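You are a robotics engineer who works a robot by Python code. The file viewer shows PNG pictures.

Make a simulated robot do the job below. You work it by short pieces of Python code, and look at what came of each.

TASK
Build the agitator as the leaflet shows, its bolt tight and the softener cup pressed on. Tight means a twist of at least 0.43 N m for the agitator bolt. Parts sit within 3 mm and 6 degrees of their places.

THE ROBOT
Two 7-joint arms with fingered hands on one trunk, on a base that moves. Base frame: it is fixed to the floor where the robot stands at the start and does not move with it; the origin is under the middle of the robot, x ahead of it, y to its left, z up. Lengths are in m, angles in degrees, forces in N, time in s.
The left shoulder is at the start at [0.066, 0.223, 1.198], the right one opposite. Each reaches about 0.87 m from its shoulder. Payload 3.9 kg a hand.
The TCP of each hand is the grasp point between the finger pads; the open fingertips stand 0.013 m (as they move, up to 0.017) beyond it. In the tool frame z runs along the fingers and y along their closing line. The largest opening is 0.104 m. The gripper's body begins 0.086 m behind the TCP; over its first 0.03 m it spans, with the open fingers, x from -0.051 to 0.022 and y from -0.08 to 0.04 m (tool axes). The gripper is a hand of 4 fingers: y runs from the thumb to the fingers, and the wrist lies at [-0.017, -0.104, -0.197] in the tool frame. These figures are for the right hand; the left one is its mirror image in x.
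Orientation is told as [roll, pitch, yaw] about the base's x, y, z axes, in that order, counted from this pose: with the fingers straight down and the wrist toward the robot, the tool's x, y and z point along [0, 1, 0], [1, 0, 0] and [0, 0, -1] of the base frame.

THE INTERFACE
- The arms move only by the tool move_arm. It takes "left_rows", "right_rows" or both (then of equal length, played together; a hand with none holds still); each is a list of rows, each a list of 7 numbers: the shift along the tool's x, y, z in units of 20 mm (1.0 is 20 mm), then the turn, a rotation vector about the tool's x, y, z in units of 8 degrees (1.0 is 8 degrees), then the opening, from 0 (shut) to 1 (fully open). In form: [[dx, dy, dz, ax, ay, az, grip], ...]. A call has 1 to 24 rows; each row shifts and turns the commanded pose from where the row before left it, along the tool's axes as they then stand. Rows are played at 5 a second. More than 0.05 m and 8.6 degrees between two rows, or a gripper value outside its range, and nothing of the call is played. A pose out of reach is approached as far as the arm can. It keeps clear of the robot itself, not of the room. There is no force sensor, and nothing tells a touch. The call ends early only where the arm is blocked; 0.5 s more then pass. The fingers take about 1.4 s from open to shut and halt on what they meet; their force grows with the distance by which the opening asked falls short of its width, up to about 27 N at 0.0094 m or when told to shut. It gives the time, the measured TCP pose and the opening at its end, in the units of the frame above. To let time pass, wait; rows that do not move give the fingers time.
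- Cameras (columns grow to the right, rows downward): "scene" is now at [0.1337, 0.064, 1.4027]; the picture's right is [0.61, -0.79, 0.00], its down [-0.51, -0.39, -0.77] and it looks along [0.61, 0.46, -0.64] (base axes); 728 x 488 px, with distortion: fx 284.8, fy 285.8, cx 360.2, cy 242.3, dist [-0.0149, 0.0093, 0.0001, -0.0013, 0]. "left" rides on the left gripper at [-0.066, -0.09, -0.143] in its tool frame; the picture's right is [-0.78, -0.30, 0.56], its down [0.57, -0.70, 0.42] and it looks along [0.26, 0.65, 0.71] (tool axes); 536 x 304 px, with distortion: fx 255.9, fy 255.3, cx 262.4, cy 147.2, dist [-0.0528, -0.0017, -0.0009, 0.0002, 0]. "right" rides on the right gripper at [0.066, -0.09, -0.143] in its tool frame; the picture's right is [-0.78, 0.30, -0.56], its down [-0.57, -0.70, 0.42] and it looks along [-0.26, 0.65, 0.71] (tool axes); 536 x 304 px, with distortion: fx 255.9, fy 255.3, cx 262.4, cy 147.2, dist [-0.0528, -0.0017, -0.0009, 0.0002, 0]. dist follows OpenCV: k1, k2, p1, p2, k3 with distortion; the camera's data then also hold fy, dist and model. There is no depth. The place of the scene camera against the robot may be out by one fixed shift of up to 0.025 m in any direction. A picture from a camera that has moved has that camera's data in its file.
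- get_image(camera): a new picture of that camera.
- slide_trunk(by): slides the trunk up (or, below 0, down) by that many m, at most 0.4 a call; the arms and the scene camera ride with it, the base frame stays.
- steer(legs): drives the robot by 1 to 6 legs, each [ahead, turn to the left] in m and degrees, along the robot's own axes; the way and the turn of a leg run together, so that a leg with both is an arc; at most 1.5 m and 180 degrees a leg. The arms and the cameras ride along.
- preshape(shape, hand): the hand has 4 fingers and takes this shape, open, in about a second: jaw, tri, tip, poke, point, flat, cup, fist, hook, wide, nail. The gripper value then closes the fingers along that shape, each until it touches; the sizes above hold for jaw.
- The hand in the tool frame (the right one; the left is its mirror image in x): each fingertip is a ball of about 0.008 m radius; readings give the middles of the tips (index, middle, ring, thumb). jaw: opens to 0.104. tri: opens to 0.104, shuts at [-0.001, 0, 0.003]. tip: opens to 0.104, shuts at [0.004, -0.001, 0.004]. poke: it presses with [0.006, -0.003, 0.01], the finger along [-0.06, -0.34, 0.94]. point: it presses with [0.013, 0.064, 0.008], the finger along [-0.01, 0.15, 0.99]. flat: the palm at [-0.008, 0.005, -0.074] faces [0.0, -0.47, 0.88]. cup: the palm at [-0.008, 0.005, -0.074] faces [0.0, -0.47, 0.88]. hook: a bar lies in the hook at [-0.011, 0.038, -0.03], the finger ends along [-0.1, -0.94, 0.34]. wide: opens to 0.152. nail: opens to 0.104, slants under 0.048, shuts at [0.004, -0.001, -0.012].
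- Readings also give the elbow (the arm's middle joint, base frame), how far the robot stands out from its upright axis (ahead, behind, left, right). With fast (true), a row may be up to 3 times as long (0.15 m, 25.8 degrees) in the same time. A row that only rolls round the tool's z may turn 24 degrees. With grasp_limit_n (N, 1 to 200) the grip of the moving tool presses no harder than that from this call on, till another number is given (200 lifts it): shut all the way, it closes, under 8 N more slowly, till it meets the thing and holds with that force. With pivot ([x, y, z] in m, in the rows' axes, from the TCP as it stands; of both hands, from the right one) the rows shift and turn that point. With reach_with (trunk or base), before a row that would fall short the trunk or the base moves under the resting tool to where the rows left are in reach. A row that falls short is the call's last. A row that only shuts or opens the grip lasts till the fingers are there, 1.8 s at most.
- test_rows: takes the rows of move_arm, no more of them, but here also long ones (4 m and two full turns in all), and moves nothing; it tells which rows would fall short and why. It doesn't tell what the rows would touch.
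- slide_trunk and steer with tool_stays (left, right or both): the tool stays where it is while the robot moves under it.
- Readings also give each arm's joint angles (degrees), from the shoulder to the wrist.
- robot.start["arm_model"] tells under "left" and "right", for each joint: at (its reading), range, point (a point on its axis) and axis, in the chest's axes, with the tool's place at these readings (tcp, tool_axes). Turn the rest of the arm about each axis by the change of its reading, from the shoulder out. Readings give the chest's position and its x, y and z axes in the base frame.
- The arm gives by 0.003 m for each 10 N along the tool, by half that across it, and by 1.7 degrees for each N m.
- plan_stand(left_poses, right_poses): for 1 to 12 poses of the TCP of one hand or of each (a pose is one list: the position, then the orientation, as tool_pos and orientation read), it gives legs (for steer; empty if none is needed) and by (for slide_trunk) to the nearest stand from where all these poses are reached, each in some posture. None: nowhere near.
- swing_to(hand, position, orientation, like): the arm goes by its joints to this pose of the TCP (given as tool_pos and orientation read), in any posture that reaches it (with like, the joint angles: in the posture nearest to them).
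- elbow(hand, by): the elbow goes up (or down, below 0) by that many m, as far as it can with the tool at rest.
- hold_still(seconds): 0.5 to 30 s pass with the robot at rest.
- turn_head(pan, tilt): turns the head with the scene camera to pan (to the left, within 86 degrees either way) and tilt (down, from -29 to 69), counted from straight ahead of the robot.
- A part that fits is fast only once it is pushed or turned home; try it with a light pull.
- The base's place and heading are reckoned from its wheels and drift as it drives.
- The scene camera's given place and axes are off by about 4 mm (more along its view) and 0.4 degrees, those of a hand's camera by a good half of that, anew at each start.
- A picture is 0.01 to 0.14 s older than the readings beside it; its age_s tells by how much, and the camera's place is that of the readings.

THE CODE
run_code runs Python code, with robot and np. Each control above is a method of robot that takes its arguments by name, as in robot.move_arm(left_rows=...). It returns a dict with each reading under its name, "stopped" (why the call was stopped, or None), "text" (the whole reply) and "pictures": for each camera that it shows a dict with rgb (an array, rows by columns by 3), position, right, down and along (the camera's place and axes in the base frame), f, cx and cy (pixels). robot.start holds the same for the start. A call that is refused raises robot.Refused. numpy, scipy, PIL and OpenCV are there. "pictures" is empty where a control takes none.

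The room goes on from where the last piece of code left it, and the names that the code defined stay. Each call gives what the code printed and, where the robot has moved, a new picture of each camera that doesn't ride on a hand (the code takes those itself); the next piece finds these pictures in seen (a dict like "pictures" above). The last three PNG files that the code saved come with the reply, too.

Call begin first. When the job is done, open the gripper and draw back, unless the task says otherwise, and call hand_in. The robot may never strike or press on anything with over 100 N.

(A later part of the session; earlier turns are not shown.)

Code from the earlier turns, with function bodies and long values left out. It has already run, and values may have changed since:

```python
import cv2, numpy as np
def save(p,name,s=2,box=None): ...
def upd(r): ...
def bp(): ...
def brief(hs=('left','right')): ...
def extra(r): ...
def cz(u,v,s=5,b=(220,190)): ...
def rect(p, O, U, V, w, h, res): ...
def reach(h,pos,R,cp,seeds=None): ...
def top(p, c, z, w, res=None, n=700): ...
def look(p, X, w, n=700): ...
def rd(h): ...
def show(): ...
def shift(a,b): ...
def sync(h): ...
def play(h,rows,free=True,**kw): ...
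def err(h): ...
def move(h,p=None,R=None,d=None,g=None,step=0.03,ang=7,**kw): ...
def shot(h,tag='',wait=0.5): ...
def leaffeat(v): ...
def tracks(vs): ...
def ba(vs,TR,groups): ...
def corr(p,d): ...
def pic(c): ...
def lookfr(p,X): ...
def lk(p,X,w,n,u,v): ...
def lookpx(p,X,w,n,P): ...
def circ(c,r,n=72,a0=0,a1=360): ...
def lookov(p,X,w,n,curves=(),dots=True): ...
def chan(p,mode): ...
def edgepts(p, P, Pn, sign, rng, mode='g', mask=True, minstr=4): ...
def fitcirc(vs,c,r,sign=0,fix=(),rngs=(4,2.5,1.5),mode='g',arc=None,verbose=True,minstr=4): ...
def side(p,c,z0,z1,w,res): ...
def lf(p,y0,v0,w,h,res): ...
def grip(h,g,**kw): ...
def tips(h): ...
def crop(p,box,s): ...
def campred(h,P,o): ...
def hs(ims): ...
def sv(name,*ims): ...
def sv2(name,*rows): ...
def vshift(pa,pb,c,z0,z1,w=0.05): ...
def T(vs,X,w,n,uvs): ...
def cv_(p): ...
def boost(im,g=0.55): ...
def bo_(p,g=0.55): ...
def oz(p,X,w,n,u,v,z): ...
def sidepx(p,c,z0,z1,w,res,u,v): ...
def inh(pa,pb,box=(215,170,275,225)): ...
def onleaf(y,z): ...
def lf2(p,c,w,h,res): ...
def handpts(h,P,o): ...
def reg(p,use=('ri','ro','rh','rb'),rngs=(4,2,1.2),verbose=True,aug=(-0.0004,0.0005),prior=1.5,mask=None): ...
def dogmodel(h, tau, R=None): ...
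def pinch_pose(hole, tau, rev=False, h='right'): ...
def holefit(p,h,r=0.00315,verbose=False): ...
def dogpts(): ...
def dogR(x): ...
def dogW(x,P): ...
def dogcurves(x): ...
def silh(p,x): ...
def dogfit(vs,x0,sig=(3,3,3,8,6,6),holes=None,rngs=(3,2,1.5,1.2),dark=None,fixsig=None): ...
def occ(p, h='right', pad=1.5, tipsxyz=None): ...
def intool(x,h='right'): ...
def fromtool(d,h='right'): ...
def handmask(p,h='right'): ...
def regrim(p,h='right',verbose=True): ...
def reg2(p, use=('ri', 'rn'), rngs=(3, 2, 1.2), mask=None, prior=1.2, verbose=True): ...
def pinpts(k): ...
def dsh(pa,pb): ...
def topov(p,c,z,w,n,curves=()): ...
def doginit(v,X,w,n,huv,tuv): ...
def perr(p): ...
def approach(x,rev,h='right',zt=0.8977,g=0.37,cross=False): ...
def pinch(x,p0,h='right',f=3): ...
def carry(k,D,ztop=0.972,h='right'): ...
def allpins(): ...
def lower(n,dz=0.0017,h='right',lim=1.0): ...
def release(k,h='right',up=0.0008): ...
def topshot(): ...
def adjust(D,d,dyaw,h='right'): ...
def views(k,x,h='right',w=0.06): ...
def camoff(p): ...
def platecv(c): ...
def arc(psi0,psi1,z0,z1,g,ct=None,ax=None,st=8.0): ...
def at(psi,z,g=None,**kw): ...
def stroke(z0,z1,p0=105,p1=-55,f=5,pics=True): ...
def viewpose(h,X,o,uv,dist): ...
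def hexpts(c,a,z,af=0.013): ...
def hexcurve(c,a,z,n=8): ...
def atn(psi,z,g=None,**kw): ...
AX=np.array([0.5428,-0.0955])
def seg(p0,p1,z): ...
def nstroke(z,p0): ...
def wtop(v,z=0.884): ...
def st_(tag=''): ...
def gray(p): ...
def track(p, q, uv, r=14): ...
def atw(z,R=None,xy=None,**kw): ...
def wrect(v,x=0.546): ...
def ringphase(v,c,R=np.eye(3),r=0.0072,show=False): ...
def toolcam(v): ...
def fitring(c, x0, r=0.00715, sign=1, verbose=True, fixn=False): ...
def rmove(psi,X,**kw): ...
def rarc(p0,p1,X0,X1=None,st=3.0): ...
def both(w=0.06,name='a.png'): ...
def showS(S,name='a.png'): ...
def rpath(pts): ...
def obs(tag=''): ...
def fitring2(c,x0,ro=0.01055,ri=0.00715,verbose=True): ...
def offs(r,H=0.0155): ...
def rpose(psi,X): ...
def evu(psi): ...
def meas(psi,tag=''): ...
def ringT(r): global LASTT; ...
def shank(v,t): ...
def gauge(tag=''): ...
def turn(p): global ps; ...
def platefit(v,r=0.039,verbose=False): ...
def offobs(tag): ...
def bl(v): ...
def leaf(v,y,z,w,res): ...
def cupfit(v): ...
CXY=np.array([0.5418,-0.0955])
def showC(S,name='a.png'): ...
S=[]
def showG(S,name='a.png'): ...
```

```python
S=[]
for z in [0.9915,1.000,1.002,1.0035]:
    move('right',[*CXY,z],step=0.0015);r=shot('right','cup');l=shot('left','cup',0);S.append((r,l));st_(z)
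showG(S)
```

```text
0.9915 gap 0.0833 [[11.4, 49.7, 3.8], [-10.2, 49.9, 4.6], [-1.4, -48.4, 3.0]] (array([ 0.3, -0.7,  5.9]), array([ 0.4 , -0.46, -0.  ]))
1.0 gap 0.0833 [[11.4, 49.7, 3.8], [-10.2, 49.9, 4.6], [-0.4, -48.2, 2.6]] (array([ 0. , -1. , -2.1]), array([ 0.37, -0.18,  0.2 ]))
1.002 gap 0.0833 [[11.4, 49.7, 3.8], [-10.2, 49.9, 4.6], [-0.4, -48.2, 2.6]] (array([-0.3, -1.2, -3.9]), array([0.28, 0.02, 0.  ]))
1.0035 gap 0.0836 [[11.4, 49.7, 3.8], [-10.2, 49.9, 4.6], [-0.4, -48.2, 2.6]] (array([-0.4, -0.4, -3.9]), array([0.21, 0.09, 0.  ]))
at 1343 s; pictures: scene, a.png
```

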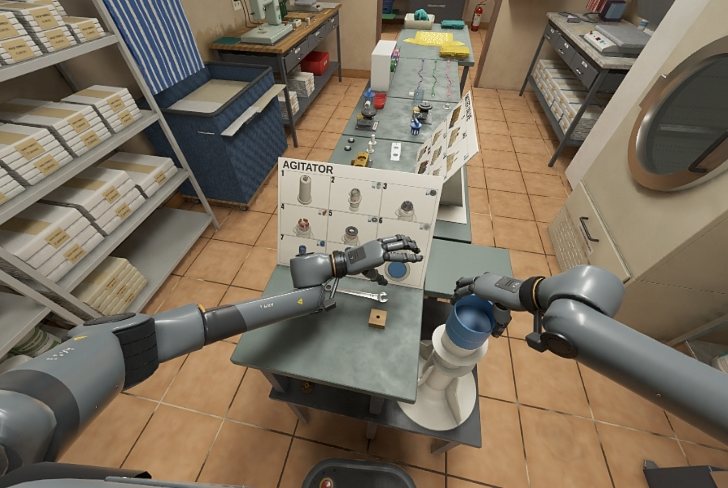

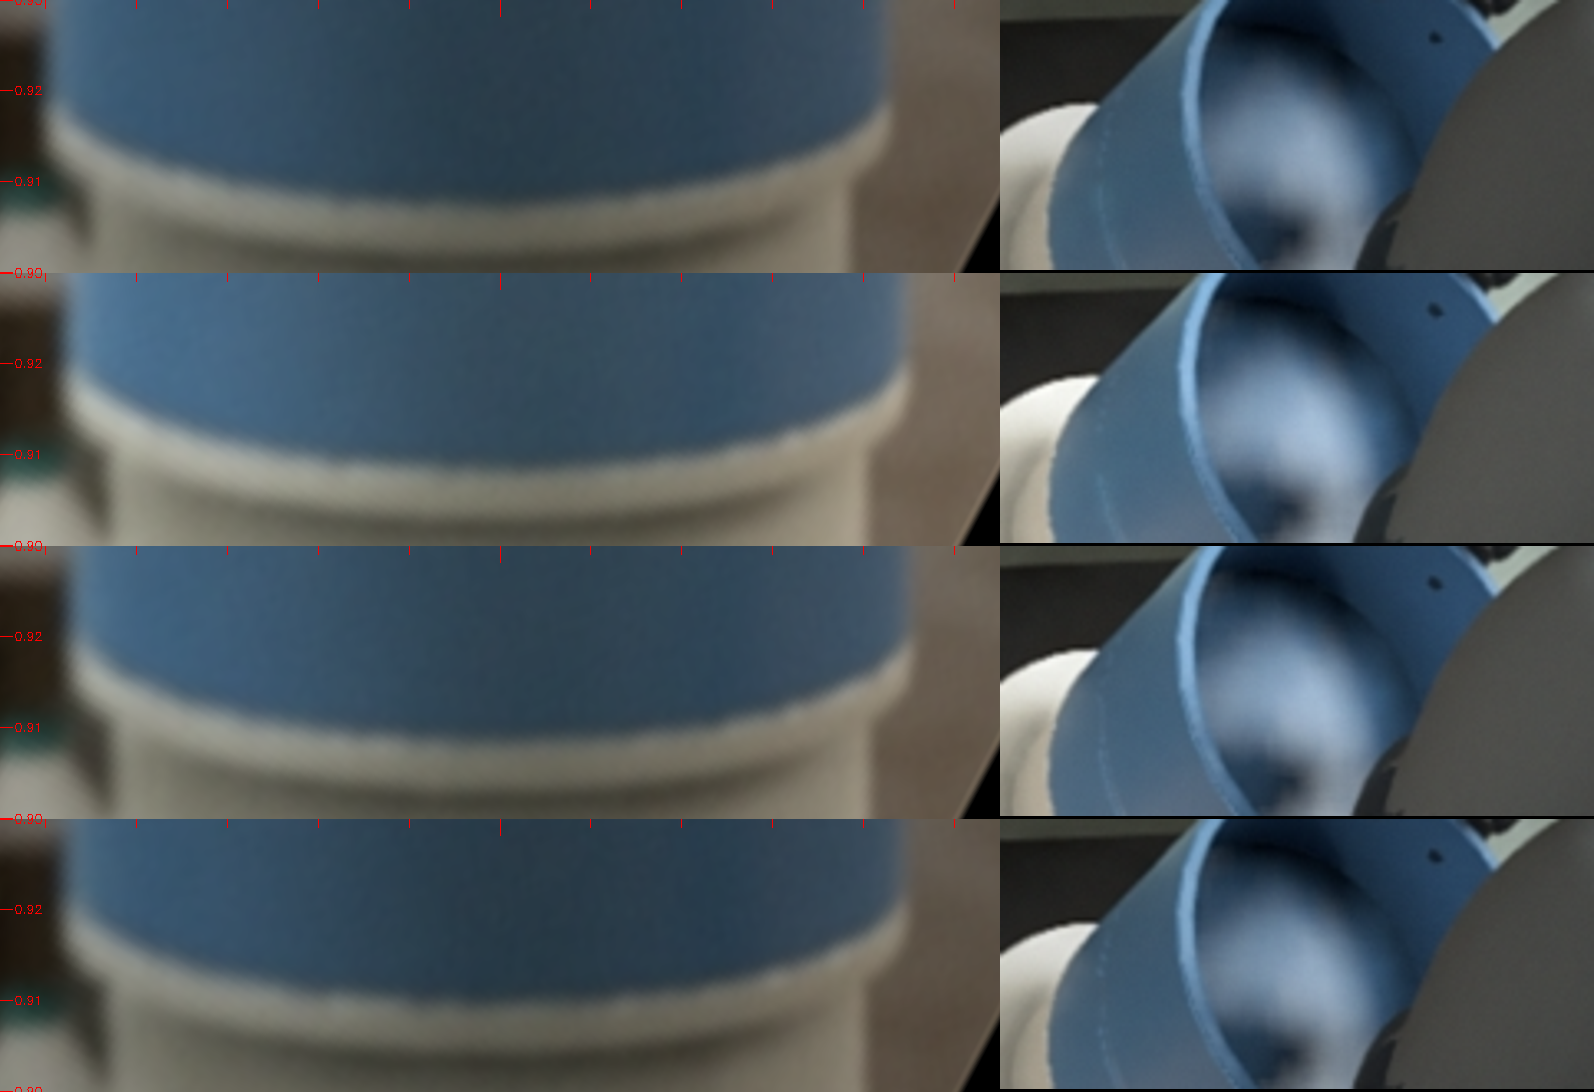

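```python
S=[]
move('right',[*CXY,0.997],step=0.0015);upd(robot.hold_still(seconds=0.5));st_('reseat');move('right',[*CXY,0.9995],step=0.0015)
grip('right',0,grasp_limit_n=5);upd(robot.hold_still(seconds=0.5));grip('right',1.0);r=shot('right','cup');l=shot('left','cup',0);S.append((r,l));st_('open')
move('right',d=[0,0,0.025],step=0.005);move('right',d=[0,0,0.04],step=0.015);r=shot('right','cup');l=shot('left','cup',0);S.append((r,l));st_('up')
showG(S);sv('b.png',crop(r,(0,0,536,304),1.6),side(l,AX,0.86,1.02,0.15,0.00033))
```

```text
reseat gap 0.0832 [[11.4, 49.7, 3.8], [-10.2, 49.9, 4.6], [0.1, -48.2, 3.1]] (array([ 0.3, -0.1,  0.6]), array([ 0.23, -0.19, -0.1 ]))
open gap 0.1005 [[12.2, 59.0, 2.3], [-10.8, 59.3, 4.2], [-0.1, -58.8, 0.5]] (array([-0.8, -1.9, -1.6]), array([0.13, 0.15, 0.1 ]))
up gap 0.1005 [[12.2, 59.0, 2.3], [-10.8, 59.3, 4.2], [-0.1, -58.8, 0.5]] (array([-0.8, -1.2, -2.5]), array([0.05, 0.22, 0.1 ]))
at 1352 s; pictures: scene, a.png, b.png
```

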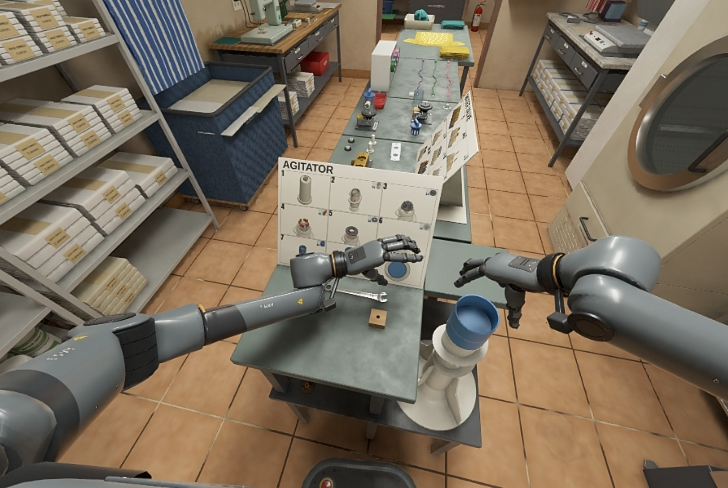

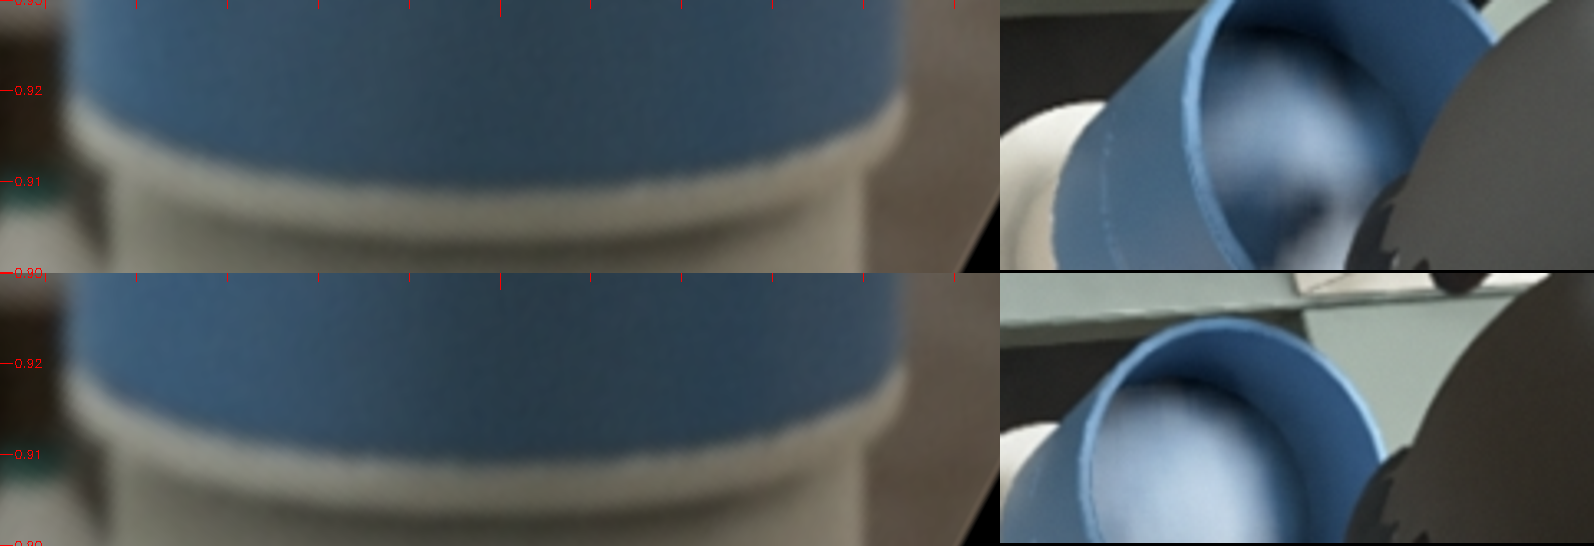

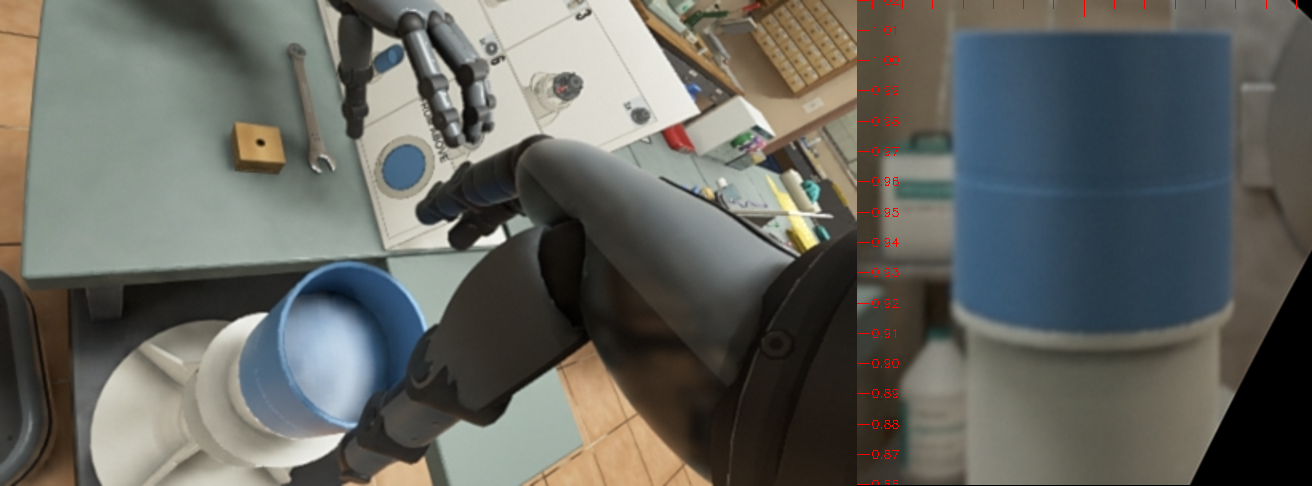

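```python
move('left',[0.58,0.25,1.08],[0,-30,-70]);move('left',[0.56,0.52,1.10],[0,-15,0])
move('right',[0.58,-0.25,1.09],[0,-10,45]);move('right',[0.62,-0.23,0.985],[0,-40,45],step=0.02);f1=shot('right','final');print(err('right'))
x=fitcirc([cv_(f1)],[*AX,1.006],0.0426,sign=1,fix='r',rngs=(3,1.5))
sv('b.png',side(f1,AX,0.85,1.03,0.16,0.00022),crop(f1,(0,0,400,304),2.2))
move('right',[0.60,-0.28,1.06],[0,-25,35]);move('right',[0.56,-0.36,1.08],[0,-15,10]);upd(robot.hold_still(seconds=2))
s=pic('scene');save(s,'a.png',4,(215,140,545,450));brief()
```

```text
(array([ 1.4, -1.4, -1.9]), array([ 0.02,  0.3 , -0.11]))
circ [1677.4796 2476.0301 -442.6834    0.0426] med res px 0.11 n 38
t 1365.7 stop None base [0.0823 0.0626] 7.5 chestz 1.3633
  left [0.5593 0.5218 1.1002] [ -0.1 -15.1   0. ] gap 0.1038 jaw q [-22.8, 99.4, -8.6, 119.3, 22.1, -16.1, 71.8] elb [0.09 0.58 1.4 ]
  right [ 0.5596 -0.3626  1.0761] [  0.  -15.1   9.9] gap 0.1004 tri q [-51.5, 64.8, 26.7, 127.2, 56.2, -27.4, 14.1] elb [ 0.06 -0.41  1.31]
at 1366 s; pictures: scene, b.png, a.png
```

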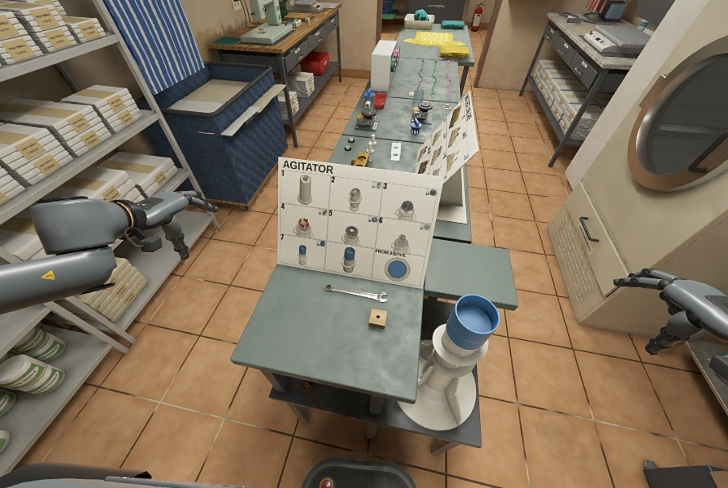

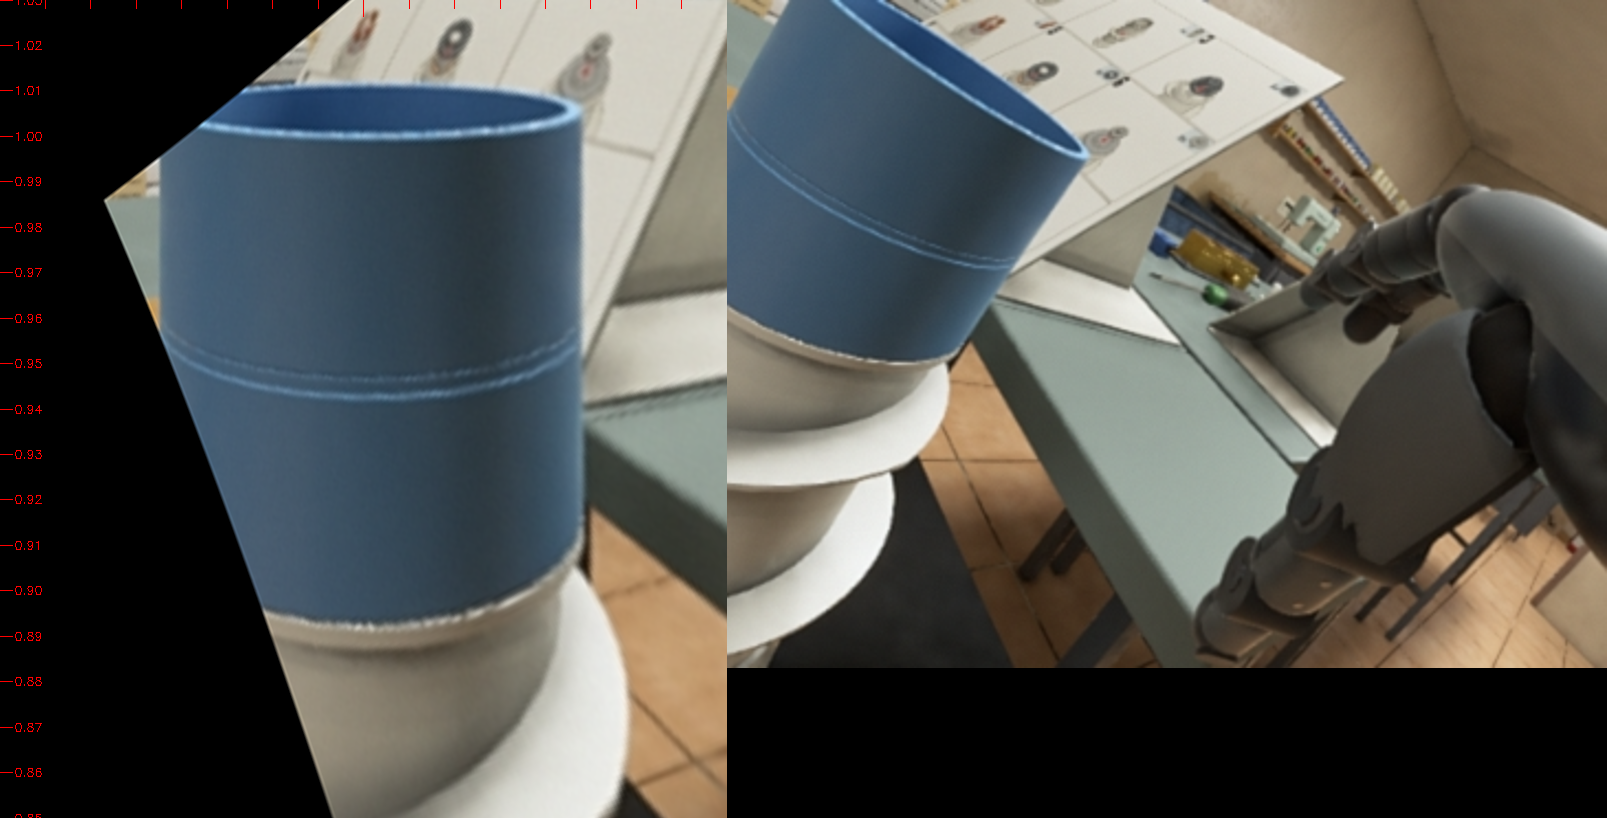

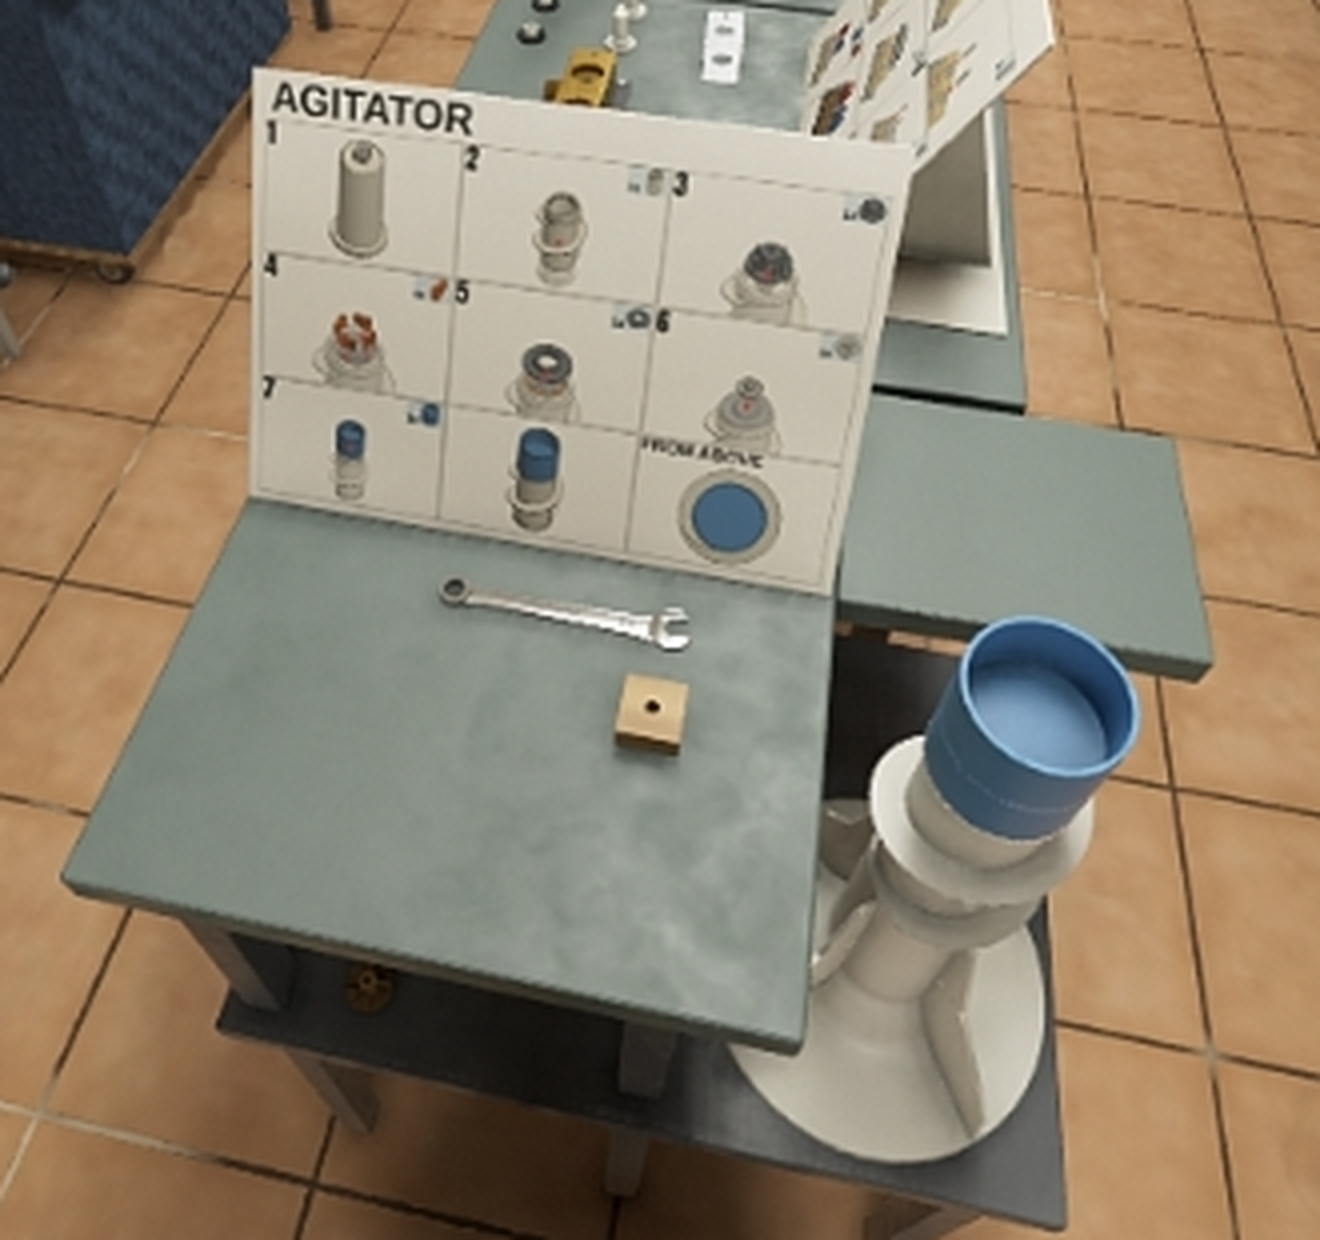

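Request:
hand_in()

```text
Handed in.
```

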